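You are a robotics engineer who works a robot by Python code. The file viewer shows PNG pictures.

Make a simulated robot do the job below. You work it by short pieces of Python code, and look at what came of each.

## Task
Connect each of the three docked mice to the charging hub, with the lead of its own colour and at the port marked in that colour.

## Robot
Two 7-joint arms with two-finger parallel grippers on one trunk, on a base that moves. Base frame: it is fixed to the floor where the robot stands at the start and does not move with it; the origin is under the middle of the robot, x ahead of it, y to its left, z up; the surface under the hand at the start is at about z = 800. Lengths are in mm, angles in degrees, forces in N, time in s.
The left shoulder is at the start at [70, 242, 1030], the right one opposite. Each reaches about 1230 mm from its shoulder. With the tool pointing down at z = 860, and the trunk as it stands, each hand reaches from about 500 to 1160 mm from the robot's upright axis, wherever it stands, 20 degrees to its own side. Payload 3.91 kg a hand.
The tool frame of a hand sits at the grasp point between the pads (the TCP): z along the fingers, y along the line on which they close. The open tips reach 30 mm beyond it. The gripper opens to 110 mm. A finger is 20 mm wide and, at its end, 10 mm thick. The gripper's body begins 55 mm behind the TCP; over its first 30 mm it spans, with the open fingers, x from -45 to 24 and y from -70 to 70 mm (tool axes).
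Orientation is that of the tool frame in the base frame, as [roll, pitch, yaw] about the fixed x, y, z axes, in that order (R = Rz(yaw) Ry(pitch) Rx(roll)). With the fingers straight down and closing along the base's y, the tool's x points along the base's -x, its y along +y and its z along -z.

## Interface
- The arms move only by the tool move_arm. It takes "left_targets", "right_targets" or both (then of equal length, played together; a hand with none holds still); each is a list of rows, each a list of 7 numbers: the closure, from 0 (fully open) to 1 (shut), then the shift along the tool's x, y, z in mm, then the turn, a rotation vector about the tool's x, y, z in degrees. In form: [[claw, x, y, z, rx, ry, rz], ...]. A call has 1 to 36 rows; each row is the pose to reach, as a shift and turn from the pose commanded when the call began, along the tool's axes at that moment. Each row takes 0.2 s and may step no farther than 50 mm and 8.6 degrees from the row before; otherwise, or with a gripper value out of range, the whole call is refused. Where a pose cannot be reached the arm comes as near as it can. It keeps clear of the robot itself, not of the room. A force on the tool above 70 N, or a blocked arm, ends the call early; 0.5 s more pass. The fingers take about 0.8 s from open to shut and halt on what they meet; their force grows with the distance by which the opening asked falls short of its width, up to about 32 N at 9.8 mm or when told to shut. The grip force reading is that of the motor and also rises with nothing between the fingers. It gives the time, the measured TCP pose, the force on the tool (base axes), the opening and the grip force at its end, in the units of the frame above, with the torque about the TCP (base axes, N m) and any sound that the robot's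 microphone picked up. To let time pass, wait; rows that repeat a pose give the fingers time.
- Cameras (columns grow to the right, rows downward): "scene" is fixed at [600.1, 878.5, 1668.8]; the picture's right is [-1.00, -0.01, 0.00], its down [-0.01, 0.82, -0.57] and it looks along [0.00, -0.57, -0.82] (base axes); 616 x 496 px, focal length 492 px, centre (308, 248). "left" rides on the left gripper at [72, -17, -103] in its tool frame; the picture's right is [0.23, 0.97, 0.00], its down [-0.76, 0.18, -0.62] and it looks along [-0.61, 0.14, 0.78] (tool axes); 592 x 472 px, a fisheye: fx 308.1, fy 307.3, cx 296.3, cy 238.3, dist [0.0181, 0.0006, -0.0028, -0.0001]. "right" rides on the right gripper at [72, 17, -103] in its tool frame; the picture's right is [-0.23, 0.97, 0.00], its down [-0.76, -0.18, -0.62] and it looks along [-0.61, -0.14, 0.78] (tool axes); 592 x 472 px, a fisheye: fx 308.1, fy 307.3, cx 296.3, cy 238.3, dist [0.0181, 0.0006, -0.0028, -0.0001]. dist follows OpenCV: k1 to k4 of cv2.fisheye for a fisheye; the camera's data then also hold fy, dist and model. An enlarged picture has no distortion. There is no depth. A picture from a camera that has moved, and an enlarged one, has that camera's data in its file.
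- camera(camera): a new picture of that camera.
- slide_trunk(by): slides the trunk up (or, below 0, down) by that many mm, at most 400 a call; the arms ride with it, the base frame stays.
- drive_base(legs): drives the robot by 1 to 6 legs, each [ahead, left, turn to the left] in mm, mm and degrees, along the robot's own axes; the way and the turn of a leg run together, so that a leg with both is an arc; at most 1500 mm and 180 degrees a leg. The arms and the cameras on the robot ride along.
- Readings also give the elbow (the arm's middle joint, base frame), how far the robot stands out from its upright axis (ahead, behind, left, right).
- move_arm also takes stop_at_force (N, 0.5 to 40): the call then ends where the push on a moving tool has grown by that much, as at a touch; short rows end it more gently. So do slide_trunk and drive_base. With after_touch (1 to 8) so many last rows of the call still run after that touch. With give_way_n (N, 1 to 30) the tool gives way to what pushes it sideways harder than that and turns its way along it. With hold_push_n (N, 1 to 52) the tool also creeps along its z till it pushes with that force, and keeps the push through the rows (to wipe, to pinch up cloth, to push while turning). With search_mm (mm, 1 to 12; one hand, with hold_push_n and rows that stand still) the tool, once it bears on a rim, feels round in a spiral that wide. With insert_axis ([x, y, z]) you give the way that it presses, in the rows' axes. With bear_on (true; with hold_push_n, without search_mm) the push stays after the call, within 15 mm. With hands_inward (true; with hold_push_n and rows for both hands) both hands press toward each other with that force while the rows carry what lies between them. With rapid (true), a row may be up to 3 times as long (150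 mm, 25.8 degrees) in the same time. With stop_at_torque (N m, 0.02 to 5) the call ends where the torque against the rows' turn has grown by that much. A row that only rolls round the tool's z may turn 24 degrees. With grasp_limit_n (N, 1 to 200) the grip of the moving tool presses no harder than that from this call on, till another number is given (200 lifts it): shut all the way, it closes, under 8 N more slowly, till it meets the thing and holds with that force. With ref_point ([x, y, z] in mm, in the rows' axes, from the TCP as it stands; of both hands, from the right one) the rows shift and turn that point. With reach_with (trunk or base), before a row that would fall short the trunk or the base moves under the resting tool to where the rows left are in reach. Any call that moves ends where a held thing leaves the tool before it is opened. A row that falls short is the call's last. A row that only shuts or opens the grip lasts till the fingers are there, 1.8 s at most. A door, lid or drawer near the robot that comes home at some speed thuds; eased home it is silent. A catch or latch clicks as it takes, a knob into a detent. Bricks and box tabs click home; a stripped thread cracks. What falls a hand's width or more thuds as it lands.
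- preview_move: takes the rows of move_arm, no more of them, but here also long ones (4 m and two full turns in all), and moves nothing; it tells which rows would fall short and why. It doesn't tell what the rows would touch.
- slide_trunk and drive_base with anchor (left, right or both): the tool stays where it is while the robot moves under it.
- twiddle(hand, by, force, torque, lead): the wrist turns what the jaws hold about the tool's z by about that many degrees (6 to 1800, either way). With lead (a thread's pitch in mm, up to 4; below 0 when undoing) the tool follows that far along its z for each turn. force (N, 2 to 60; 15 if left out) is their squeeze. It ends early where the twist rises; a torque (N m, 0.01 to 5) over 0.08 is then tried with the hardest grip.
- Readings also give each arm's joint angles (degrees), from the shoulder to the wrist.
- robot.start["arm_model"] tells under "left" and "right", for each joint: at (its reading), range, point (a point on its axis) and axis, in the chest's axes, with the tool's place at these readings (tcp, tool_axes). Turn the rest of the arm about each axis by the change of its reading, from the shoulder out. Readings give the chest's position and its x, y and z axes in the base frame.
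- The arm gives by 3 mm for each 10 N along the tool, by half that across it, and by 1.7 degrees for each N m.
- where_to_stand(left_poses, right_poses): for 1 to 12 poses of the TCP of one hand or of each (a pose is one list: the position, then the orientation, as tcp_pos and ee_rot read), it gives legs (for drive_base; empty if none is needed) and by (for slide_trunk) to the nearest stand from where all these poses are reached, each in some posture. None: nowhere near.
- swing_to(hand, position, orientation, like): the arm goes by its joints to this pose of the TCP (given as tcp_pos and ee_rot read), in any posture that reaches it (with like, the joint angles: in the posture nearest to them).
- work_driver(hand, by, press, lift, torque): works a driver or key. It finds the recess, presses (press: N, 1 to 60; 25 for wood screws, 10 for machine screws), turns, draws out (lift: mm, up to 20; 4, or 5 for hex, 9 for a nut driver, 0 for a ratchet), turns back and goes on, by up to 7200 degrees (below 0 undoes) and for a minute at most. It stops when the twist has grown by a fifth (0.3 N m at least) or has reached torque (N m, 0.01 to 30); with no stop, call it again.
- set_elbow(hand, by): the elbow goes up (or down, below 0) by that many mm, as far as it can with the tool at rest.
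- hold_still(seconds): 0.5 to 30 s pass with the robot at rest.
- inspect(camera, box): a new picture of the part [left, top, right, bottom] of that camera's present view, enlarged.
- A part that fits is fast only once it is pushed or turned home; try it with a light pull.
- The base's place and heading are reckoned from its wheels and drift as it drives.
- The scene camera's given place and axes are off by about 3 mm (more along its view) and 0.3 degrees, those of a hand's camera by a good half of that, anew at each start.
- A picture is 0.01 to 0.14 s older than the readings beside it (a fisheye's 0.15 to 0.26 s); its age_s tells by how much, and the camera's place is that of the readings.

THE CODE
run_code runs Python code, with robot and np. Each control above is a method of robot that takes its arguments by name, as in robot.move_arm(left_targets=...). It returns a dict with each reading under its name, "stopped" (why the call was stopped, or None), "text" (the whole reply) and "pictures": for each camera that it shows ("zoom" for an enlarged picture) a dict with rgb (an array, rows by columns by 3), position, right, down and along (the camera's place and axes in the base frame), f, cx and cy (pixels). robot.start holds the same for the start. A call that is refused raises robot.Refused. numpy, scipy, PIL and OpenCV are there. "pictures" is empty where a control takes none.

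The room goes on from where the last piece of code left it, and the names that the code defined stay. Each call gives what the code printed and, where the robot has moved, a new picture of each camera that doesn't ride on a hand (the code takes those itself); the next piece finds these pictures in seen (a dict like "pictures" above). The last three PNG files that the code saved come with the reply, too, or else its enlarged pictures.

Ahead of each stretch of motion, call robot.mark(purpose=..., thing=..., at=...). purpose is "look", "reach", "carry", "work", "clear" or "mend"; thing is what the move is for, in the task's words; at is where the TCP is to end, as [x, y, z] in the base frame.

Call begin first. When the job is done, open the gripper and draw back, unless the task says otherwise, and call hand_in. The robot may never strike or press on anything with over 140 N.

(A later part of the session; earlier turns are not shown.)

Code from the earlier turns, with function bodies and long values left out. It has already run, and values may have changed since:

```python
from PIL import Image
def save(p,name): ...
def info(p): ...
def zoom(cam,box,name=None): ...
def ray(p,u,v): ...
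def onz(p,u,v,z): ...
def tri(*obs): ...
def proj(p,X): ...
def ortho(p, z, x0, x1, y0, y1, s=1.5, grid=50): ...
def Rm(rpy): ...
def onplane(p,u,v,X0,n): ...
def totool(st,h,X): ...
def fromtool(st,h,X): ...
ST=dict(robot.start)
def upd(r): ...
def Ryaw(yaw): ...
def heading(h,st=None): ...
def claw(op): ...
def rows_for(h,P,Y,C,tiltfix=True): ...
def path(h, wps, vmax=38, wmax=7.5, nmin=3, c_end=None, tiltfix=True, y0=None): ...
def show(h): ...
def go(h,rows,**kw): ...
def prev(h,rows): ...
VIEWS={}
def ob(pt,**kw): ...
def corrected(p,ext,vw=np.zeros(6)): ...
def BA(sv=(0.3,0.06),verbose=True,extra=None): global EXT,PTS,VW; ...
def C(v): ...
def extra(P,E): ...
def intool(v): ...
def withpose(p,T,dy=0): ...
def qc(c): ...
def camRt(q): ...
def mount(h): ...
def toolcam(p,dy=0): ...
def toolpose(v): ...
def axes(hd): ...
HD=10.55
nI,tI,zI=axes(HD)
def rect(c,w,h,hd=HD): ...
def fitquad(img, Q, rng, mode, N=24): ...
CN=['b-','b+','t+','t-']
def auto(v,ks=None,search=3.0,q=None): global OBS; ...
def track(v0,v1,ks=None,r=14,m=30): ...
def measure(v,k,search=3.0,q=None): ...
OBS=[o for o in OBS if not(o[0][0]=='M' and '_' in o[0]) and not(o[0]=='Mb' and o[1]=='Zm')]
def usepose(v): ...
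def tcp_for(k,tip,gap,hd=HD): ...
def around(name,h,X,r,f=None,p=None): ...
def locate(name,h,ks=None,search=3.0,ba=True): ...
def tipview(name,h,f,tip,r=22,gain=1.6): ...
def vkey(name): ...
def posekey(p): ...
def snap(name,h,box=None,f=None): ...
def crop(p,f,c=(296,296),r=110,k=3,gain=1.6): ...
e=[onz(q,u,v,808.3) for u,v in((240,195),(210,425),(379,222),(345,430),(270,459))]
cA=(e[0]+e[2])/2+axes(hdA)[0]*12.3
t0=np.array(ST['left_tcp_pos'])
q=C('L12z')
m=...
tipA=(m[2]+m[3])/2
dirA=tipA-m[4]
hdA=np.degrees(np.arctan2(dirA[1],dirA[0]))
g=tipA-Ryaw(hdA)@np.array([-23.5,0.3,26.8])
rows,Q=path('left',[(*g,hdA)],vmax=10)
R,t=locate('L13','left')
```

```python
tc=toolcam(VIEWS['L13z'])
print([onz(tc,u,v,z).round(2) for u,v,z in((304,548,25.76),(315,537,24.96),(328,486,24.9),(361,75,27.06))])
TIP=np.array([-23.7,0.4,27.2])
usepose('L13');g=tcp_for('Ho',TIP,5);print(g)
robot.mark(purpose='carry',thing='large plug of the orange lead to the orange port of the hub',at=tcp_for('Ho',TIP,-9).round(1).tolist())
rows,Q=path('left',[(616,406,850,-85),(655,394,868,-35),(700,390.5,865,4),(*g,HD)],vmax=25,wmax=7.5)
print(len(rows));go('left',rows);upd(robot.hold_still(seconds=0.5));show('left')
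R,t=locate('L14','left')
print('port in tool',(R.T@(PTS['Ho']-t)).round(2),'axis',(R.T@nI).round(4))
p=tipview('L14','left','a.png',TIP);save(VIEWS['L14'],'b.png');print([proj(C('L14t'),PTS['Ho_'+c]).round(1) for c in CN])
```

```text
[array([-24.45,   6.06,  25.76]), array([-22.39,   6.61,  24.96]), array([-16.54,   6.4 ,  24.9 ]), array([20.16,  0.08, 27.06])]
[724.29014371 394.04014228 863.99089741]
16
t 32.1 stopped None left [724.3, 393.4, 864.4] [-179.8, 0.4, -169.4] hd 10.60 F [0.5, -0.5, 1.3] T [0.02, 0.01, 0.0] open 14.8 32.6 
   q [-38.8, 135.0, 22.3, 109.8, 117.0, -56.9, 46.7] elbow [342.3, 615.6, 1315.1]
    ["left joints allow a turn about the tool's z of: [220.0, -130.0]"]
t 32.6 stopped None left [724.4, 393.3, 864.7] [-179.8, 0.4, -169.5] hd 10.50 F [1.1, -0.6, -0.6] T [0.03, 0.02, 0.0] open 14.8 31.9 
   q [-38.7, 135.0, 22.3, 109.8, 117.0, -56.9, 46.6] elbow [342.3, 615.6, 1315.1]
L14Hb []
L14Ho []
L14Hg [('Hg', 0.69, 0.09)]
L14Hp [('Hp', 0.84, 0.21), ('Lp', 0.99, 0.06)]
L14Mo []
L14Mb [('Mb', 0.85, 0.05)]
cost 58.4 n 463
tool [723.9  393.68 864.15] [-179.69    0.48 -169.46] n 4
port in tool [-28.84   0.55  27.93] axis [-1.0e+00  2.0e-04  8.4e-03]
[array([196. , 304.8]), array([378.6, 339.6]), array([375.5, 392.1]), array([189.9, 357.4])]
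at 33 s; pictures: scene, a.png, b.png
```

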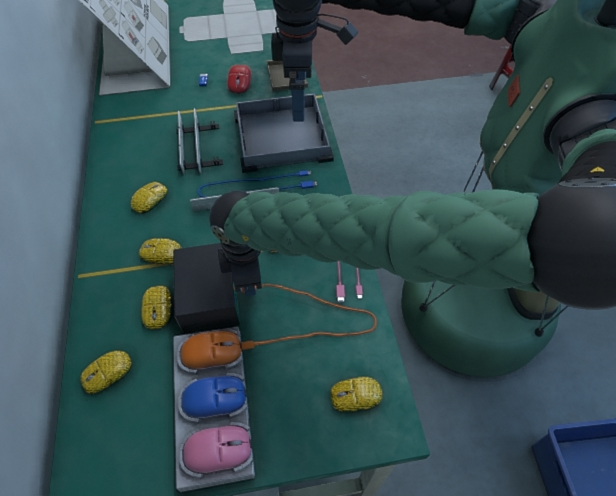

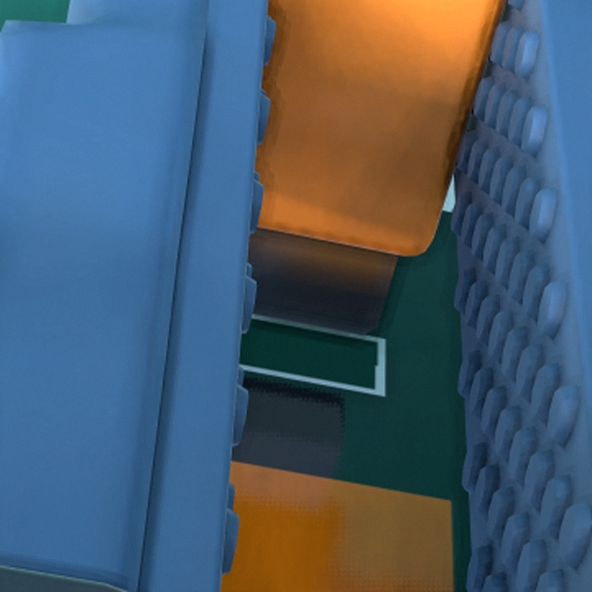

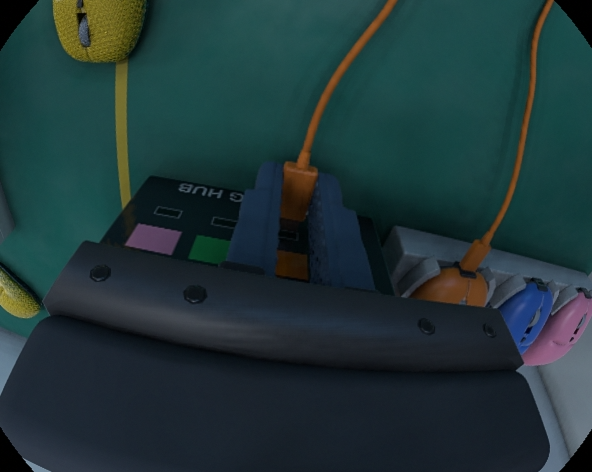

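```python
OBS=[o for o in OBS if o[1]!='L14Hg']
ob('Ho_b+',L14t=(381.5,341,1));ob('Ho_t+',L14t=(380,392,1))
BA(sv=(0.8,0.12),extra=extra,verbose=False)
R,t=toolpose('L14');pt=R.T@(PTS['Ho']-t);print(pt.round(2))
def press(h,pt,tip,metal,over=4.5,F=18,ax=(-1,0,0)):
    dy,dz=pt[1]-tip[1],pt[2]-tip[2];gap=tip[0]-pt[0];tot=gap+metal+over
    xs=[gap*.2,gap*.45,gap*.7,gap];xs+=list(np.linspace(gap,tot,int(np.ceil((tot-gap)/1.5))+1)[1:])
    rows=[[1,-x,dy*min(1,.6+.4*i),dz*min(1,.6+.4*i),0,0,0] for i,x in enumerate(xs)]
    print('correction',round(dy,2),round(dz,2),'gap',round(gap,2),'total',round(tot,1))
    return go(h,rows+[rows[-1]]*3,stop_at_force=F)
robot.mark(purpose='work',thing='press the orange plug home in the hub',at=(t+nI*13).round(1).tolist())
TIP=np.array([-24.4,0.55,27.2])
press('left',pt,TIP,8.8)
R,t=locate('L15','left',ks=['Hp','Mb','Mp'])
print('port in tool',(R.T@(PTS['Ho']-t)).round(2))
p=tipview('L15','left','a.png',TIP)
```

```text
cost 49.8 n 460
[-28.48   0.77  27.5 ]
correction 0.22 0.3 gap 4.08 total 17.4
t 36.1 stopped stopped in row 15 (left hand): the force on the tool changed by as much as was asked; the commanded pose now lies on the row's line, as far along as the tool got left [736.6, 396.6, 863.2] [-179.9, -0.9, -169.3] hd 10.70 F [-2.5, 2.6, 3.1] T [0.09, 0.0, 0.04] open 14.8 32.1 
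   q [-40.3, 135.5, 23.4, 107.3, 118.7, -58.4, 44.9] elbow [352.4, 614.2, 1308.6]
    ["left joints allow a turn about the tool's z of: [220.0, -130.0]", 'heard: snap', "stopped in row 15 (left hand): the force on the tool changed by as much as was asked; the commanded pose now lies on the row's line, as far along as the tool got"]
L15Hp [('Hp', 0.8, 0.19), ('Lp', 0.98, 0.06)]
L15Mb [('Mb', 0.8, 0.07)]
cost 50.7 n 474
tool [737.32 396.42 864.27] [-179.86   -0.79 -169.31] n 3
port in tool [-15.61   0.35  27.24]
at 36 s; pictures: scene, a.png
```

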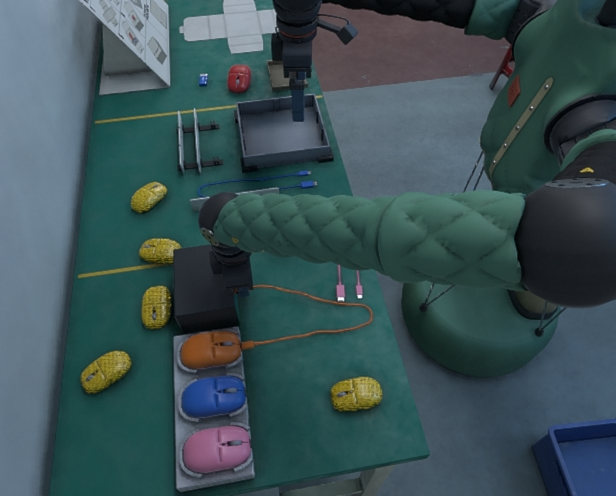

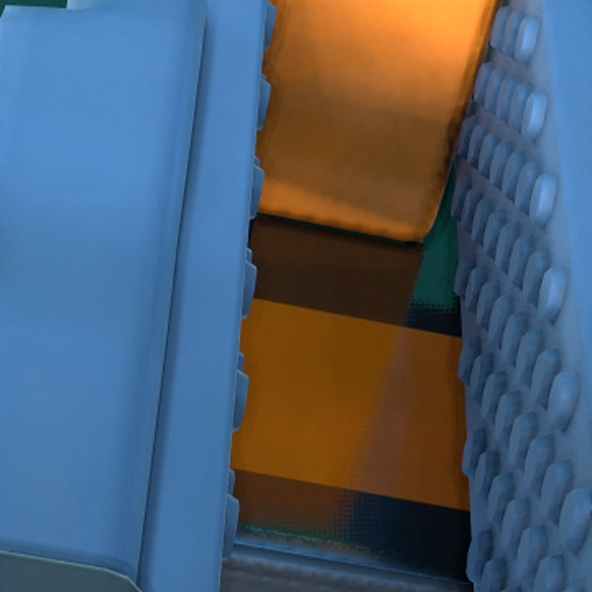

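```python
go('left',[[1,0.9,0.3,-0.5,0,0,0]]+[[1,1.8,0.4,-0.6,0,0,0]]*4)
R,t=locate('L16','left',ks=['Hp','Mb','Mp'])
print('port in tool',(R.T@(PTS['Ho']-t)).round(2))
p=tipview('L16','left','a.png',TIP)
s=snap('Sx','scene',[300,260,400,345],'b.png')
s=snap('R0x','right',[440,0,540,70],'c.png')
for k in('pAr','pCr','pA_c1','pA_c2','pC_c1'): print(k,proj(C('Sx'),PTS[k]).round(1),proj(C('R0x'),PTS[k]).round(1))
```

```text
t 37.1 stopped None left [736.4, 396.6, 863.1] [-179.8, -0.5, -169.5] hd 10.50 F [3.0, 2.1, 0.1] T [0.03, -0.09, 0.04] open 14.8 31.9 
   q [-41.6, 133.1, 26.4, 107.5, 115.9, -60.5, 46.4] elbow [346.4, 624.5, 1293.6]
    ["left joints allow a turn about the tool's z of: [220.0, -130.0]"]
L16Hp [('Hp', 0.8, 0.2), ('Lp', 0.99, 0.06)]
L16Mb [('Mb', 0.8, 0.06)]
cost 52.1 n 488
tool [737.03 396.36 864.24] [-179.75   -0.47 -169.41] n 3
port in tool [-15.68   0.32  27.32]
pAr [248.7 130.2] [175.3 229.8]
pCr [356.7 130.2] [199.   73.2]
pA_c1 [272.2 236.9] [316.6 160. ]
pA_c2 [237.4 236.8] [305.6 207.8]
pC_c1 [375.9 216.3] [321.3   9.8]
at 37 s; pictures: scene, a.png, b.png, c.png
```

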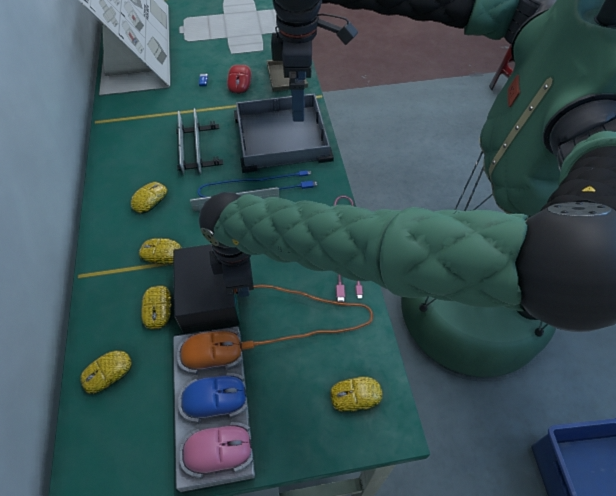

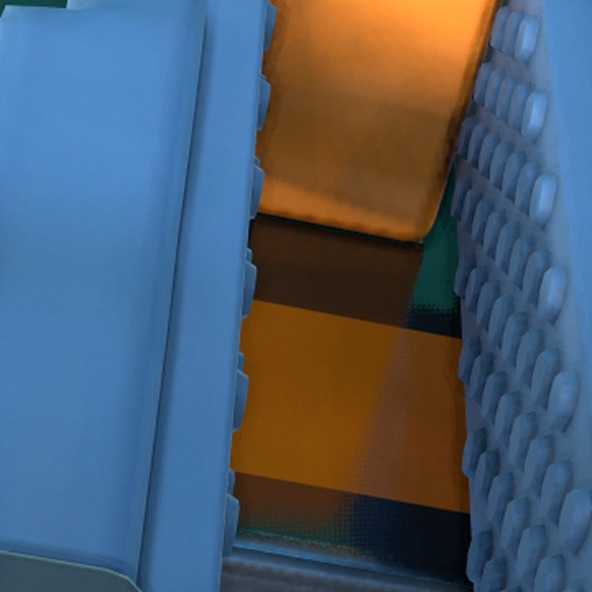

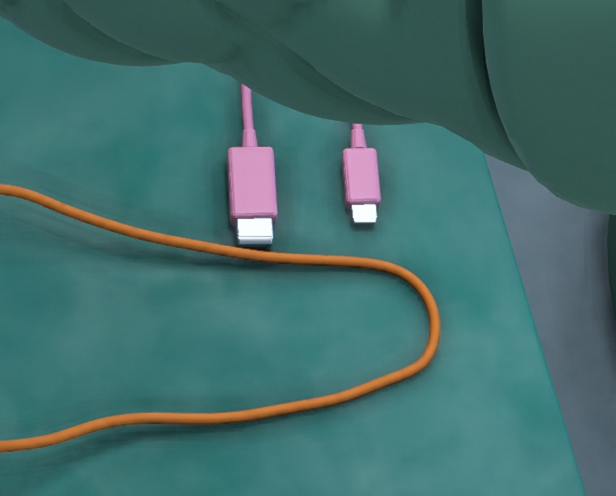

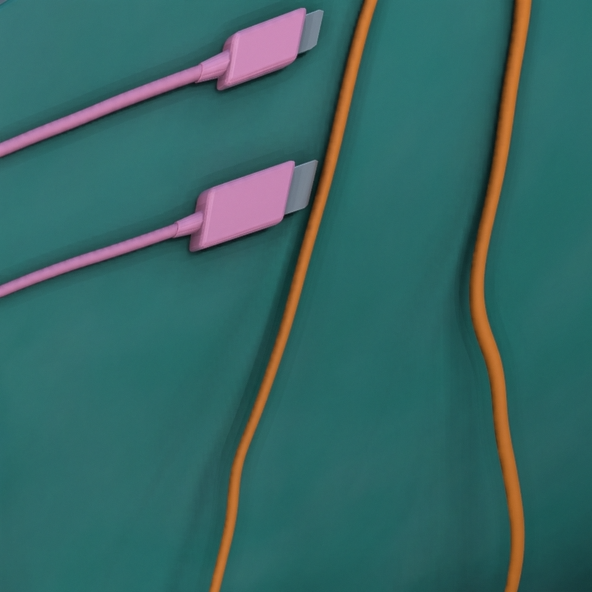

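```python
mid=(PTS['pA_c1']+PTS['pA_c2'])/2;dv=mid-PTS['pAr'];hdA=np.degrees(np.arctan2(dv[1],dv[0]));tipA=mid+axes(hdA)[0]*1.9;tipA[2]=804.6;print(hdA,tipA)
g=tipA-Ryaw(hdA)@np.array([-23.5,0.3,26.8]);print(g)
robot.mark(purpose='clear',thing='large plug of the orange lead',at=[733,395,890])
go('left',[[claw(25),0,0,0,0,0,0]])
robot.mark(purpose='reach',thing='large plug of the pink lead',at=g.round(1).tolist())
t0=np.array(ST['left_tcp_pos'])
rows,Q=path('left',[(t0[0]-3,t0[1]-.5,t0[2]+17,HD),(690,388,897,25),(590,383,882,75),(g[0],g[1],852,hdA)],vmax=30,c_end=claw(30))
for r in rows[:3]: r[0]=claw(25)
print(len(rows));go('left',rows);upd(robot.hold_still(seconds=0.5))
R,t=locate('L17','left')
save(VIEWS['L17'],'a.png');around('L17z','left',[g[0],g[1],805],50,'b.png',p=VIEWS['L17'])
for k in('pAr','pA_c1','pA_c2','pA_c3'): print(k,proj(C('L17z'),PTS[k]).round(1))
```

```text
91.27565385444599 [545.06790589 406.433695   804.6       ]
[545.89100077 382.94619801 831.4       ]
t 38.1 stopped None left [735.2, 396.1, 864.4] [-179.7, -0.5, -169.5] hd 10.50 F [0.5, 0.4, -0.5] T [0.02, 0.01, -0.01] open 24.9 0.2 
   q [-41.5, 133.0, 26.3, 107.8, 115.9, -60.4, 46.5] elbow [348.6, 628.4, 1293.8]
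    ["left joints allow a turn about the tool's z of: [220.0, -130.0]"]
14
t 41.4 stopped None left [545.5, 382.7, 851.6] [179.9, 0.4, -88.6] hd 91.40 F [-0.2, 0.0, 0.2] T [-0.01, -0.01, -0.03] open 30.0 0.1 
   q [-22.1, 131.1, 7.6, 132.7, 108.3, -51.8, 138.9] elbow [241.4, 650.0, 1347.7]
    ["left joints allow a turn about the tool's z of: [310.0, -40.0]"]
L17Mo []
L17Mb []
L17Mp []
cost 52.1 n 488
tool [545.95 383.58 852.23] [179.86   0.25 -88.75] n 0
pAr [357.   86.2]
pA_c1 [307.8 519.6]
pA_c2 [194.5 497.7]
pA_c3 [209.7 438. ]
at 42 s; pictures: scene, a.png, b.png
```

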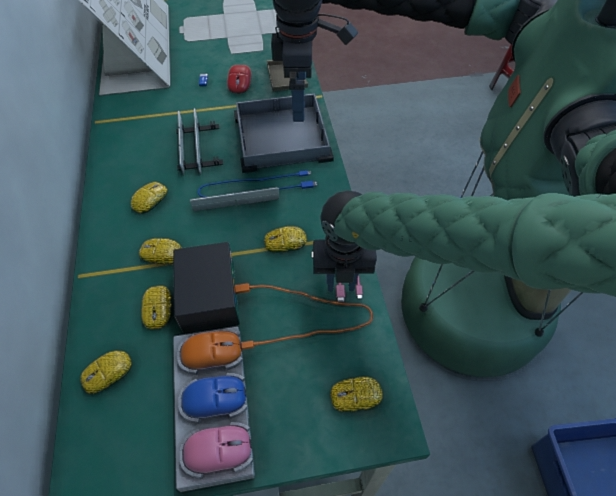

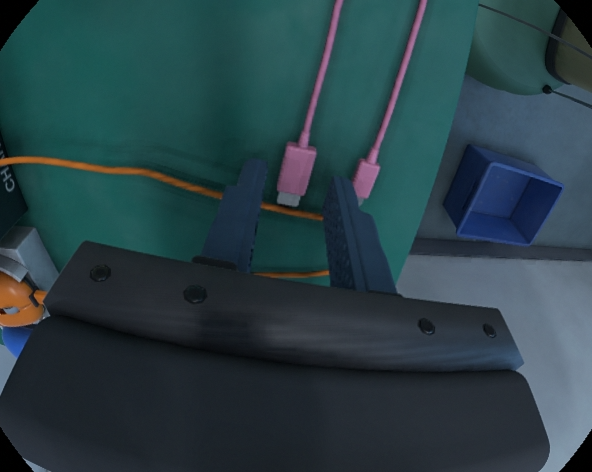

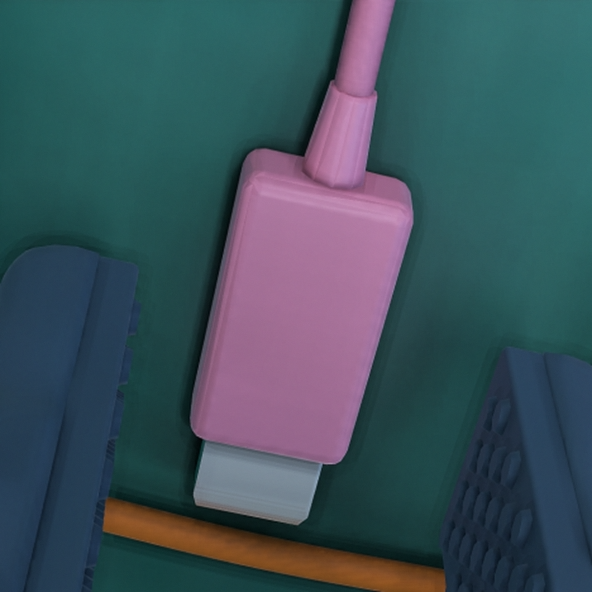

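```python
from scipy.optimize import brentq
def plug_in_tool(v,rel,t1,t2,L,dz,up=None):
    # relief end (on the axis) and the two top corners of the tip, dz above the axis; length L
    tc=toolcam(VIEWS[v]);up=np.array([0,0,1.]) if up is None else up
    def pts(z):
        a=onplane(tc,*rel,[0,0,z],up);b=(onplane(tc,*t1,[0,0,z-dz],up)+onplane(tc,*t2,[0,0,z-dz],up))/2+[0,0,dz];return a,b
    z=brentq(lambda z:np.linalg.norm(np.subtract(*pts(z)))-L,0,300);a,b=pts(z)
    return b,np.degrees(np.arctan2((b-a)[1],-(b-a)[0]))
for v,a in (('L12z',((360,88),(191,501),(294,521))),('L17z',((354,89),(195,505),(298,524)))):
    R,t=toolpose(v);print(v,plug_in_tool(v,*a,44.6,1.3,R.T@-zI),t[2]-804.6)
b,dy=plug_in_tool('L17z',(354,89),(195,505),(298,524),44.6,1.3,R.T@-zI)
usepose('L17');tipA=R@b+t;hdA=heading('left')+dy;print(tipA,hdA)
tipA[2]=(tipA[2]+804.6)/2
g=tipA-Ryaw(hdA)@np.array([-23.5,0.4,26.8]);print(g)
rows,Q=path('left',[(*g,hdA)],vmax=10)
go('left',rows+[rows[-1]]);go('left',[[1,0,0,0,0,0,0]])
snap('L18','left',f='a.png');snap('L18z','left',[245,140,345,240],'b.png')
```

```text
L12z (array([-23.05186053,   0.44649938,  47.87852565]), np.float64(-1.1444001716413503)) 47.93529025905116
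L17z (array([-22.45916002,   0.10151647,  48.39148979]), np.float64(-0.04552454483349606)) 47.628159835861084
[545.23820054 406.23972806 803.93640393] 91.2045938969865
[546.13214279 382.75333057 831.06820197]
t 43.1 stopped None left [546.4, 382.8, 830.1] [179.8, -0.2, -88.8] hd 91.20 F [0.1, -0.3, 0.0] T [0.03, -0.03, 0.0] open 30.0 0.1 
   q [-24.8, 131.1, 7.5, 132.6, 106.4, -49.7, 139.9] elbow [253.4, 643.2, 1339.9]
    ["left joints allow a turn about the tool's z of: [310.0, -40.0]"]
t 43.9 stopped None left [546.4, 382.4, 830.5] [-179.8, -0.4, -88.8] hd 91.20 F [0.0, -0.5, 0.6] T [0.03, 0.0, -0.03] open 15.0 32.4 
   q [-24.5, 131.0, 7.3, 132.8, 105.9, -49.4, 140.2] elbow [253.4, 647.9, 1343.6]
    ["left joints allow a turn about the tool's z of: [310.0, -40.0]"]
at 44 s; pictures: scene, a.png, b.png
```

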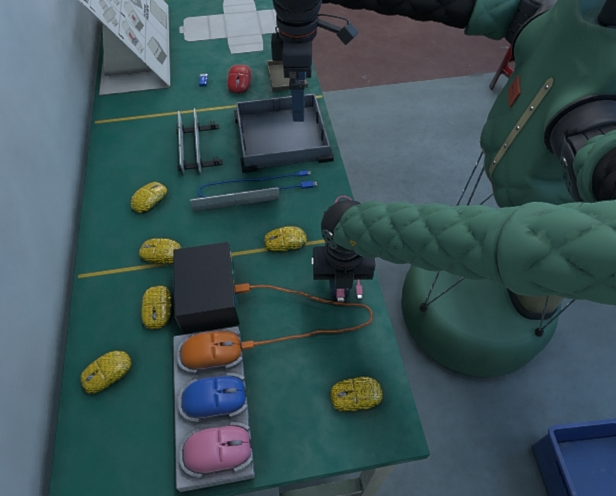

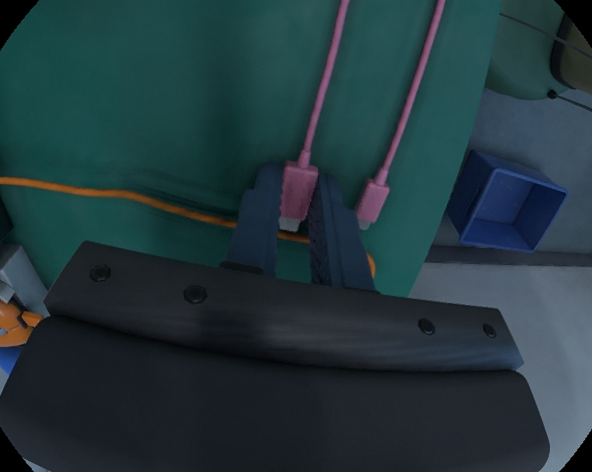

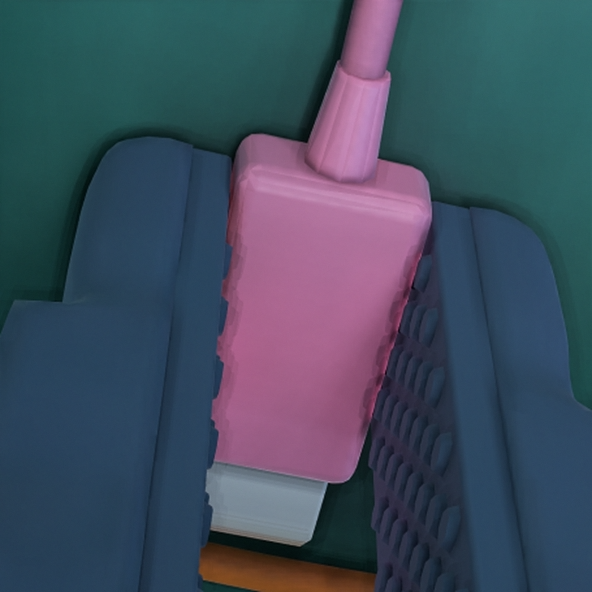

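```python
tc=toolcam(VIEWS['L18z']);za=26.5
e=[onz(tc,u,v,z).round(2) for u,v,z in((302,546,za-1.3),(313,535,za-2.1),(327,483,za-2.15),(364,70,za))];print(e)
TIP=np.array([e[0][0],0.4,za+.1])
usepose('L18');g=tcp_for('Hp',TIP,5);print(g)
robot.mark(purpose='carry',thing='large plug of the pink lead to the pink port of the hub',at=tcp_for('Hp',TIP,-9).round(1).tolist())
rows,Q=path('left',[(548,381,850,88),(615,345,872,48),(700,326,865,15),(*g,HD)],vmax=28,wmax=7.5)
print(len(rows));go('left',rows);upd(robot.hold_still(seconds=0.5));show('left')
R,t=locate('L19','left',ks=['Hb','Mb','Mp'])
print('port in tool',(R.T@(PTS['Hp']-t)).round(2),'axis',(R.T@nI).round(4))
p=tipview('L19','left','a.png',TIP);save(VIEWS['L19'],'b.png');print([proj(C('L19t'),PTS['Hp_'+c]).round(1) for c in CN])
```

```text
[array([-23.85,   5.73,  25.2 ]), array([-21.8 ,   6.28,  24.4 ]), array([-15.86,   6.14,  24.35]), array([20.82,  0.13, 26.5 ])]
[735.650733   330.63456254 863.40582032]
14
t 47.1 stopped None left [735.3, 329.4, 862.8] [179.5, -0.3, -169.0] hd 11.00 F [0.2, -0.4, -0.3] T [0.02, -0.02, -0.02] open 15.1 32.0 
   q [-45.5, 135.8, 32.7, 109.4, 113.9, -61.2, 54.3] elbow [378.7, 605.1, 1290.7]
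    ["left joints allow a turn about the tool's z of: [230.0, -120.0]"]
t 47.6 stopped None left [735.3, 329.4, 862.9] [179.5, -0.2, -169.0] hd 11.00 F [0.2, 0.5, 0.1] T [-0.01, 0.03, 0.0] open 15.1 31.7 
   q [-45.5, 135.8, 32.7, 109.5, 113.8, -61.2, 54.4] elbow [379.5, 607.5, 1289.0]
L19Hb [('Hb', 0.84, 0.14), ('Lb', 0.97, 0.05)]
L19Mb [('Mb', 0.77, 0.07)]
cost 54.0 n 502
tool [735.76 330.3  862.42] [ 179.62   -0.21 -169.04] n 3
port in tool [-28.85   0.58  25.29] axis [-1.     -0.0071 -0.0038]
[array([193.6, 319.3]), array([377.6, 353.8]), array([375.9, 407. ]), array([188.7, 372.6])]
at 48 s; pictures: scene, a.png, b.png
```

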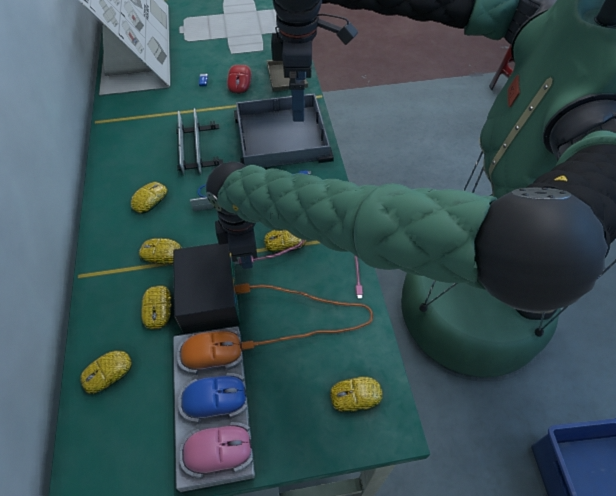

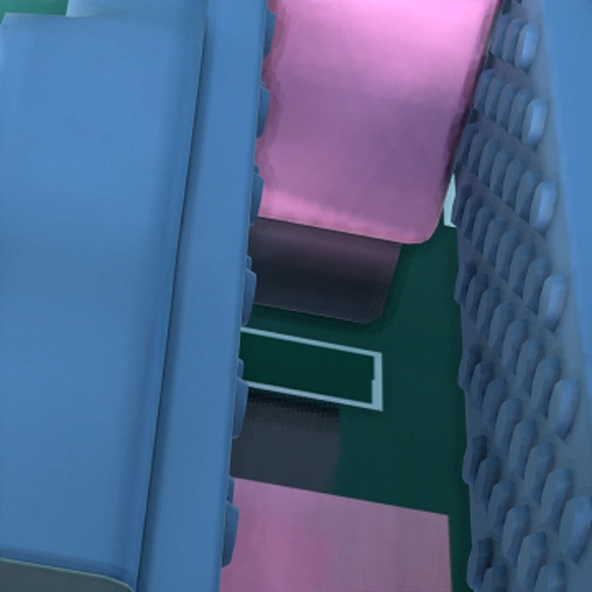

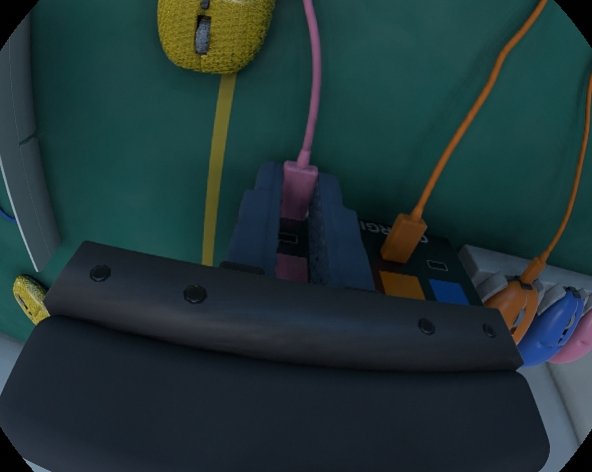

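```python
pt=R.T@(PTS['Hp']-t);TIP=np.array([-23.85,0.15,26.6])
robot.mark(purpose='work',thing='press the pink plug home in the hub',at=(t+nI*13.8).round(1).tolist())
press('left',pt+[0,-.07,0],TIP,8.8,over=5)
R,t=locate('L20','left',ks=['Hb','Mb'])
print('port in tool',(R.T@(PTS['Hp']-t)).round(2))
p=tipview('L20','left','a.png',TIP)
```

```text
correction 0.36 -1.31 gap 5.0 total 18.8
t 51.2 stopped stopped in row 15 (left hand): the force on the tool changed by as much as was asked; the commanded pose now lies on the row's line, as far along as the tool got left [748.5, 334.5, 863.6] [179.5, -1.0, -169.6] hd 10.40 F [-4.1, 1.3, 1.8] T [0.04, 0.02, 0.03] open 15.1 31.6 
   q [-46.6, 136.4, 33.4, 107.0, 115.3, -62.3, 51.9] elbow [387.6, 602.5, 1285.5]
    ["left joints allow a turn about the tool's z of: [230.0, -130.0]", 'heard: snap', "stopped in row 15 (left hand): the force on the tool changed by as much as was asked; the commanded pose now lies on the row's line, as far along as the tool got"]
L20Hb [('Hb', 0.8, 0.14), ('Lb', 0.98, 0.04)]
cost 54.7 n 511
tool [749.71 333.35 864.33] [ 179.54   -1.09 -169.56] n 2
port in tool [-14.96   0.46  26.87]
at 51 s; pictures: scene, a.png
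```

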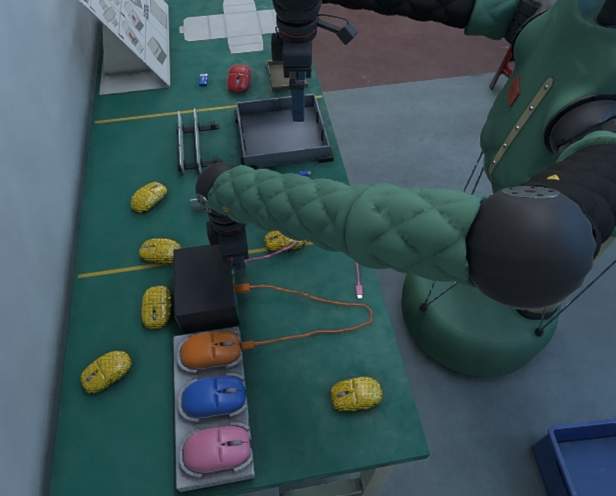

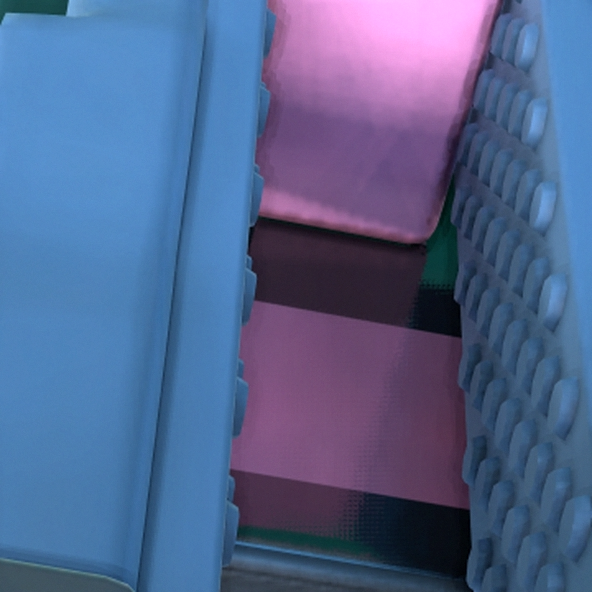

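```python
go('left',[[1,1.1,0.2,-0.3,0,0,0]]+[[1,2.2,0.3,-0.3,0,0,0]]*4)
R,t=locate('L21','left',ks=['Hb','Mb'])
print('port in tool',(R.T@(PTS['Hp']-t)).round(2))
s=snap('Sx','scene',[300,260,400,345],'b.png')
s=snap('R0x','right',[440,0,540,70],'c.png')
s=snap('R0y','right',f='a.png')
for k in('pCr','pC_c1','pC_c3'): print(k,proj(C('Sx'),PTS[k]).round(1),proj(C('R0x'),PTS[k]).round(1))
```

```text
t 52.2 stopped None left [748.4, 334.5, 863.5] [179.6, -0.9, -169.6] hd 10.40 F [3.2, 0.8, -1.2] T [0.02, -0.09, 0.0] open 15.0 31.5 
   q [-46.4, 136.3, 33.4, 107.2, 115.1, -62.1, 52.1] elbow [387.0, 601.5, 1287.0]
    ["left joints allow a turn about the tool's z of: [230.0, -120.0]"]
L21Hb [('Hb', 0.8, 0.14), ('Lb', 0.98, 0.04)]
cost 55.8 n 520
tool [749.3  333.39 864.6 ] [ 179.66   -0.84 -169.64] n 2
port in tool [-15.13   0.53  27.01]
pCr [356.6 130.2] [198.6  73. ]
pC_c1 [375.9 216.3] [321.    9.6]
pC_c3 [352.  205.3] [297.2  52.8]
at 52 s; pictures: scene, b.png, c.png, a.png
```

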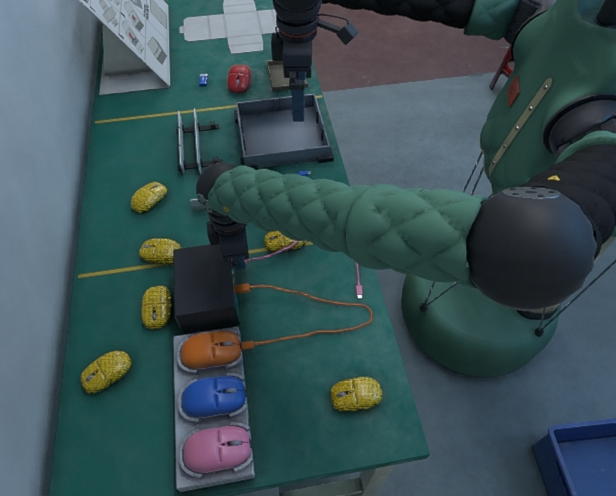

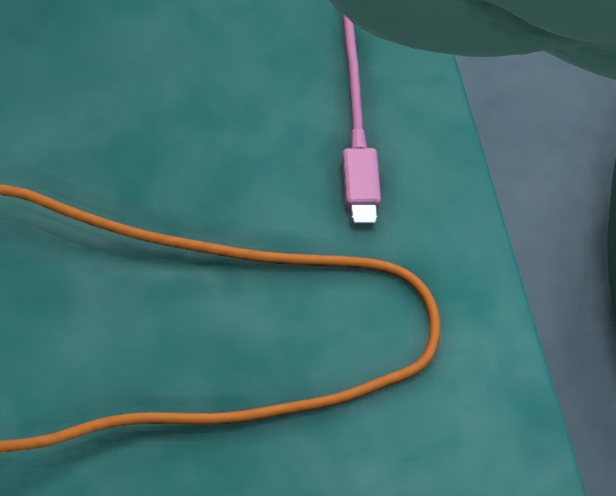

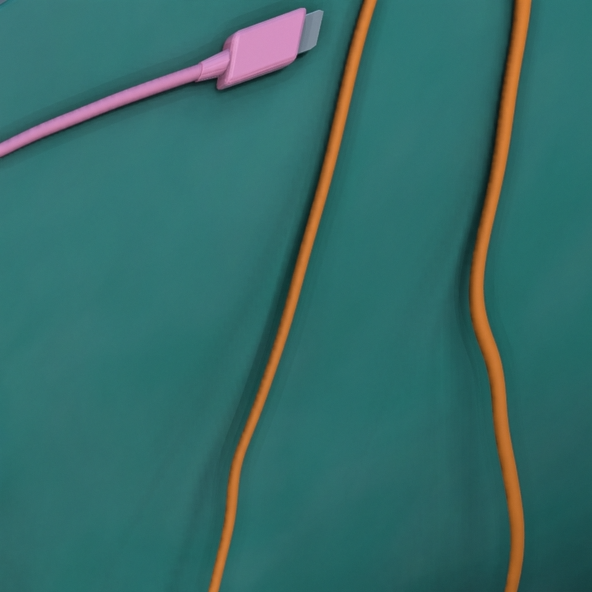

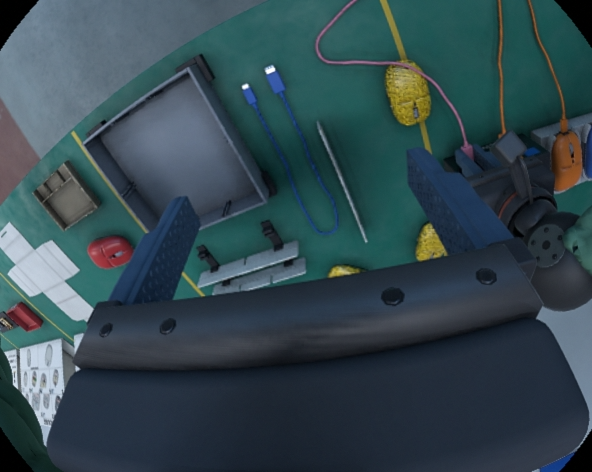

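```python
hdC=91.8;tipC=PTS['pCr']+axes(hdC)[0]*36.5;tipC[2]=803.7
g=tipC-Ryaw(hdC)@np.array([-21,0.3,27.2]);print(g)
robot.mark(purpose='clear',thing='large plug of the pink lead',at=[746,333,890])
go('left',[[claw(25),0,0,0,0,0,0]])
robot.mark(purpose='reach',thing='small plug of the pink lead',at=g.round(1).tolist())
t0=np.array(ST['left_tcp_pos'])
rows,Q=path('left',[(t0[0]-3,t0[1]-.5,t0[2]+17,HD),(700,338,900,22),(560,368,885,78),(g[0],g[1],852,hdC)],vmax=32,c_end=claw(27))
for r in rows[:3]: r[0]=claw(25)
print(len(rows));go('left',rows);upd(robot.hold_still(seconds=0.5))
snap('L22','left',f='a.png');around('L22z','left',[g[0],g[1],805],50,'b.png',p=VIEWS['L22'])
for k in('pCr','pC_c1','pC_c3'): print(k,proj(C('L22z'),PTS[k]).round(1))
```

```text
[508.20299343 375.87763095 830.9       ]
t 52.8 stopped None left [746.8, 332.9, 864.1] [179.7, -0.7, -169.6] hd 10.40 F [0.2, 0.7, -0.3] T [0.01, -0.03, 0.0] open 24.9 0.0 
   q [-46.3, 136.2, 33.3, 107.5, 115.0, -62.1, 52.2] elbow [384.1, 601.4, 1285.3]
    ["left joints allow a turn about the tool's z of: [230.0, -120.0]"]
14
t 56.1 stopped None left [510.3, 375.3, 853.1] [179.6, 0.1, -88.3] hd 91.70 F [-0.5, -0.7, -0.6] T [-0.01, 0.0, -0.03] open 26.9 0.0 
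   q [-18.6, 131.7, 4.3, 137.1, 107.5, -50.1, 141.2] elbow [220.3, 642.1, 1362.6]
    ["left joints allow a turn about the tool's z of: [320.0, -40.0]"]
pCr [334.1 156.5]
pC_c1 [288.4 490.1]
pC_c3 [223.7 436.8]
at 57 s; pictures: scene, a.png, b.png
```

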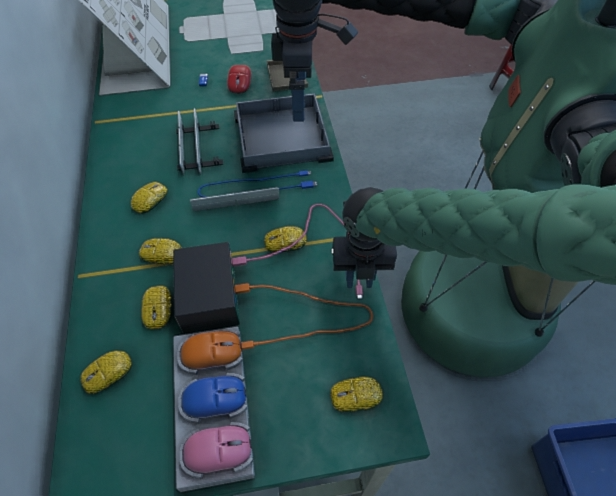

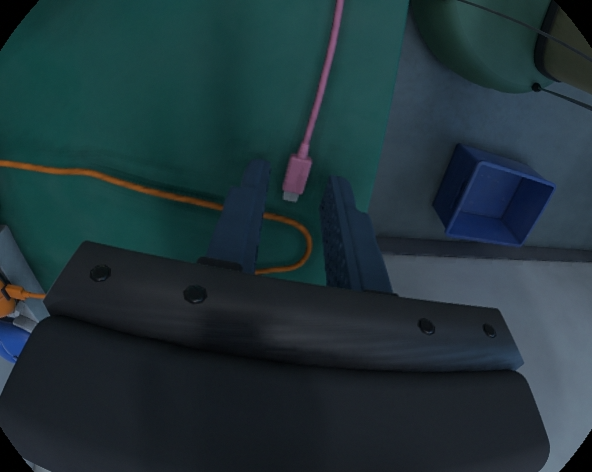

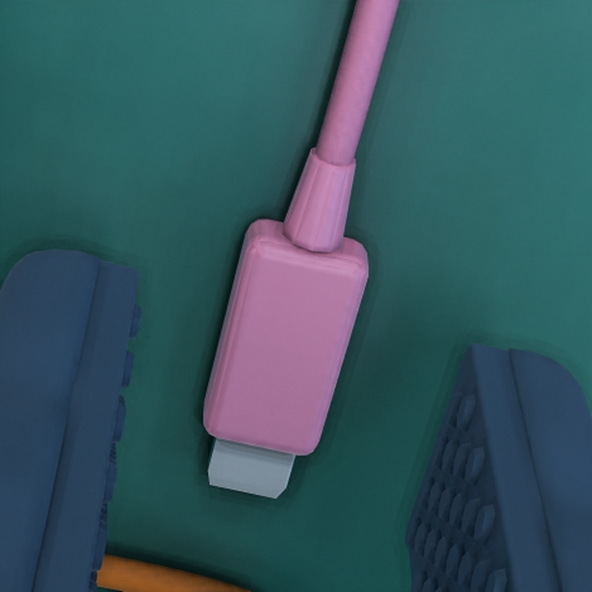

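```python
tc=toolcam(VIEWS['L2z']);a=onz(tc,349,122,27.4);b=(onz(tc,209,488,26.8)+onz(tc,286,502,26.8))/2;LC=np.linalg.norm((a-b)[:2]);print(a,b,LC)
R,t=toolpose('L22')
b,dy=plug_in_tool('L22z',(335,156),(209,485),(276,499),LC,.6,R.T@-zI);print(b,dy,t[2]-803.7,t)
usepose('L22');zz=(b[2]+t[2]-803.7)/2
b=(onz(toolcam(VIEWS['L22z']),209,485,zz-.6)+onz(toolcam(VIEWS['L22z']),276,499,zz-.6))/2+[0,0,.6]
tipC=R@b+t;hdC=heading('left')+dy;print(tipC,hdC)
g=tipC-Ryaw(hdC)@np.array([-21,0.4,27.2]);print(g)
rows,Q=path('left',[(*g,hdC)],vmax=10)
go('left',rows+[rows[-1]]);go('left',[[1,0,0,0,0,0,0]])
snap('L23','left',f='a.png');snap('L23z','left',[245,140,345,240],'b.png')
```

```text
[16.10204932  0.15610573 27.4       ] [-20.50684036  -0.1362435   26.8       ] 36.61005696900714
[-20.96805433   1.13591434  50.16510873] -0.9105467548646646 50.780298155491664 [509.93134322 375.95584955 854.48029816]
[507.87148756 397.11420698 804.03771105] 90.64067483838183
[508.50627726 376.11999249 831.23771105]
t 57.9 stopped None left [508.2, 376.6, 830.3] [-179.9, 0.0, -88.9] hd 91.10 F [-0.1, 0.0, 1.3] T [-0.02, 0.03, 0.0] open 26.9 0.1 
   q [-21.2, 131.8, 3.7, 137.4, 103.8, -47.6, 143.0] elbow [235.3, 645.2, 1354.0]
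    ["left joints allow a turn about the tool's z of: [310.0, -40.0]"]
t 58.7 stopped None left [507.6, 376.6, 829.1] [-180.0, 0.0, -88.9] hd 91.10 F [-0.4, 0.1, 2.0] T [-0.01, 0.07, 0.02] open 10.8 32.7 
   q [-21.2, 131.7, 3.7, 137.4, 103.9, -47.8, 142.8] elbow [235.2, 647.9, 1354.4]
    ["left joints allow a turn about the tool's z of: [310.0, -40.0]"]
at 59 s; pictures: scene, a.png, b.png
```

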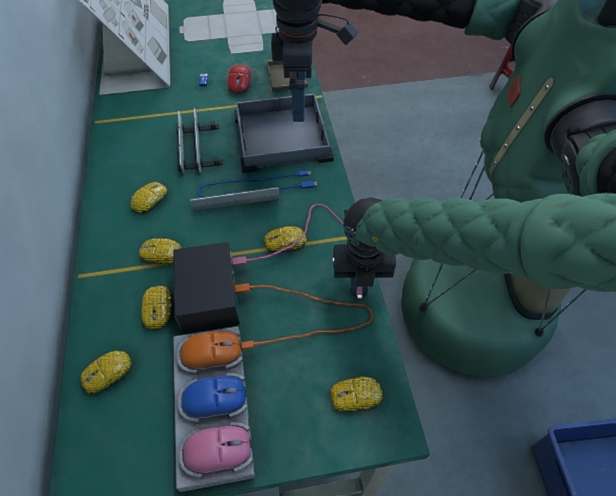

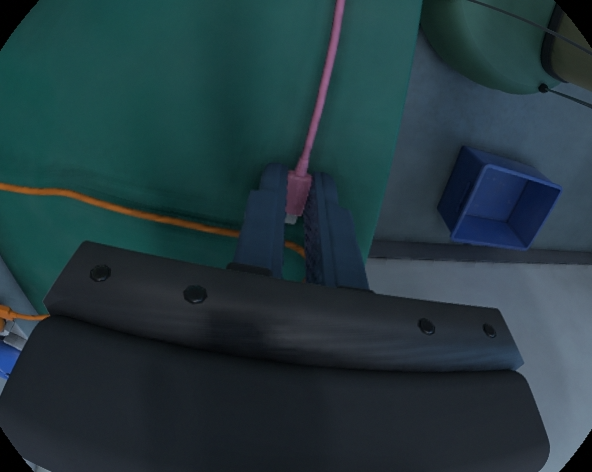

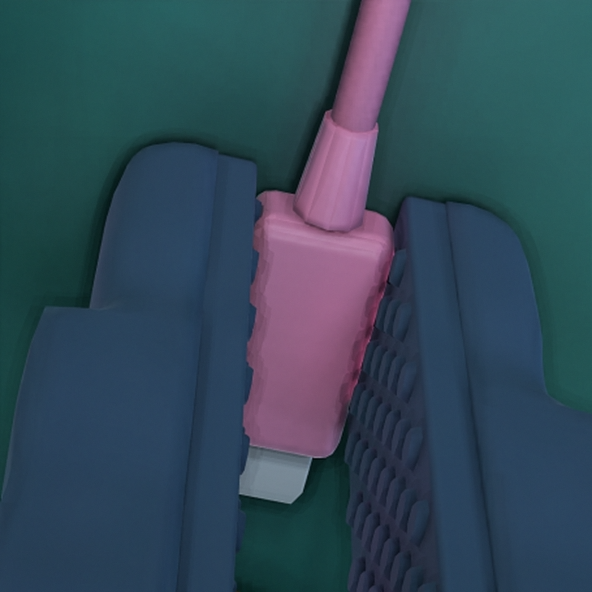

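```python
tc=toolcam(VIEWS['L23z']);za=26.6
e=[onz(tc,u,v,z).round(2) for u,v,z in((292,503,za-.6),(303,492,za-1.25),(311,458,za-1.25),(353,120,za))];print(e)
tc=toolcam(VIEWS['L4z']);print([onz(tc,u,v,z).round(2) for u,v,z in((286,511,27.3-.6),(297,500,27.3-1.25),(305,466,27.3-1.25),(350,132,27.3))])
TIP=np.array([e[0][0],e[2][1]-3.8,za])
usepose('L23');g=tcp_for('Mp',TIP,5);print(TIP,g)
robot.mark(purpose='carry',thing='small plug of the pink lead to the pink mouse',at=tcp_for('Mp',TIP,-7).round(1).tolist())
rows,Q=path('left',[(509,379,856,89),(565,490,895,58),(628,650,878,19),(652,676,865,11.5),(*g,HD)],vmax=32,wmax=7.5)
print(len(rows));go('left',rows);upd(robot.hold_still(seconds=0.5));show('left')
R,t=locate('L24','left',ks=['Hb','Hg','Mb'])
print('port in tool',(R.T@(PTS['Mp']-t)).round(2),'axis',(R.T@nI).round(4))
p=tipview('L24','left','a.png',TIP);save(VIEWS['L24'],'b.png');print([proj(C('L24t'),PTS['Mp_'+c]).round(1) for c in CN])
```

```text
[array([-19.88,   3.87,  26.  ]), array([-18.01,   4.45,  25.35]), array([-14.25,   4.3 ,  25.35]), array([16.67,  0.32, 26.6 ])]
[array([-21.38,   3.64,  26.7 ]), array([-19.49,   4.24,  26.05]), array([-15.68,   4.09,  26.05]), array([15.36,  0.42, 27.3 ])]
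[-19.88   0.5   26.6 ] [674.19209939 679.76185318 864.26225741]
15
t 62.5 stopped None left [673.1, 680.5, 862.8] [-179.8, 0.0, -169.5] hd 10.50 F [0.8, -0.3, 0.6] T [0.01, 0.0, 0.0] open 10.9 31.5 
   q [-23.9, 112.4, 9.2, 98.5, 108.6, -71.2, 22.5] elbow [190.3, 739.8, 1209.5]
    ["left joints allow a turn about the tool's z of: [190.0, -180.0]"]
t 63.0 stopped None left [672.9, 680.6, 862.9] [-179.8, 0.0, -169.5] hd 10.50 F [0.7, -0.6, -0.4] T [0.01, 0.02, 0.02] open 10.9 32.6 
   q [-23.9, 112.4, 9.2, 98.5, 108.6, -71.2, 22.6] elbow [190.3, 739.8, 1209.5]
L24Mb [('Mb', 0.91, 0.07)]
cost 56.3 n 525
tool [674.56 679.43 864.64] [-179.75    0.   -169.5 ] n 1
port in tool [-24.47   0.89  26.85] axis [-1.e+00  8.e-04  0.e+00]
[array([225. , 321.6]), array([351.2, 345.7]), array([351.6, 375.6]), array([222.9, 351.1])]
at 63 s; pictures: scene, a.png, b.png
```

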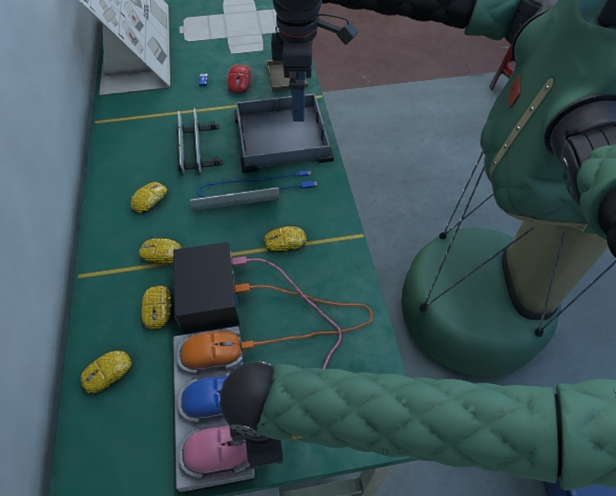

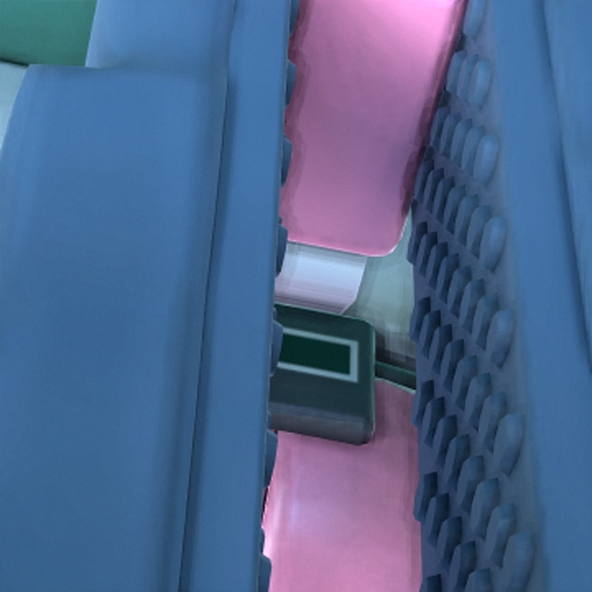

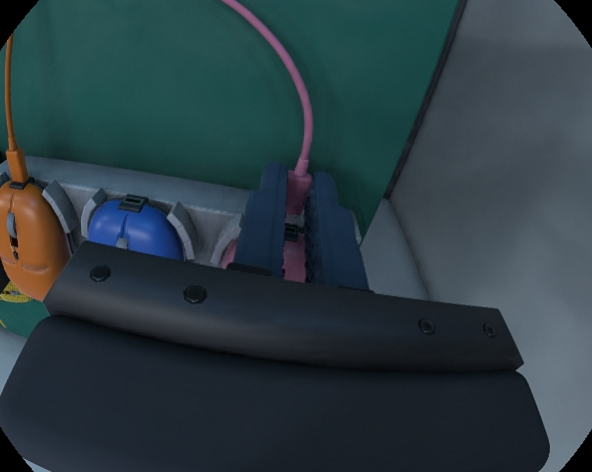

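```python
ob('Mp_b+',L24t=(351,345,1));ob('Mp_t+',L24t=(349.5,375,1))
BA(sv=(0.8,0.12),extra=extra,verbose=False)
R,t=toolpose('L24');pt=R.T@(PTS['Mp']-t);print(pt.round(2))
TIP=np.array([-20.1,0.75,26.75])
robot.mark(purpose='work',thing='press the pink plug home in the pink mouse',at=(t+nI*11.5).round(1).tolist())
press('left',pt,TIP,7.2,over=4.5,F=15)
R,t=locate('L25','left',ks=['Mb'])
print('port in tool',(R.T@(PTS['Mp']-t)).round(2))
p=tipview('L25','left','a.png',TIP)
```

```text
cost 56.5 n 527
[-24.52   0.83  26.97]
correction 0.08 0.22 gap 4.42 total 16.1
t 66.2 stopped None left [686.2, 681.9, 863.7] [-179.7, -0.7, -169.5] hd 10.50 F [-12.2, -1.8, 0.2] T [-0.04, 0.34, 0.01] open 10.8 32.0 
   q [-27.3, 114.0, 11.2, 96.2, 110.4, -70.9, 21.3] elbow [205.0, 732.9, 1215.6]
    ["left joints allow a turn about the tool's z of: [190.0, -180.0]", 'heard: snap']
L25Mb [('Mb', 0.89, 0.05)]
cost 56.9 n 532
tool [686.32 681.8  864.03] [-179.74   -0.67 -169.46] n 1
port in tool [-12.67   0.65  26.06]
at 66 s; pictures: scene, a.png
```

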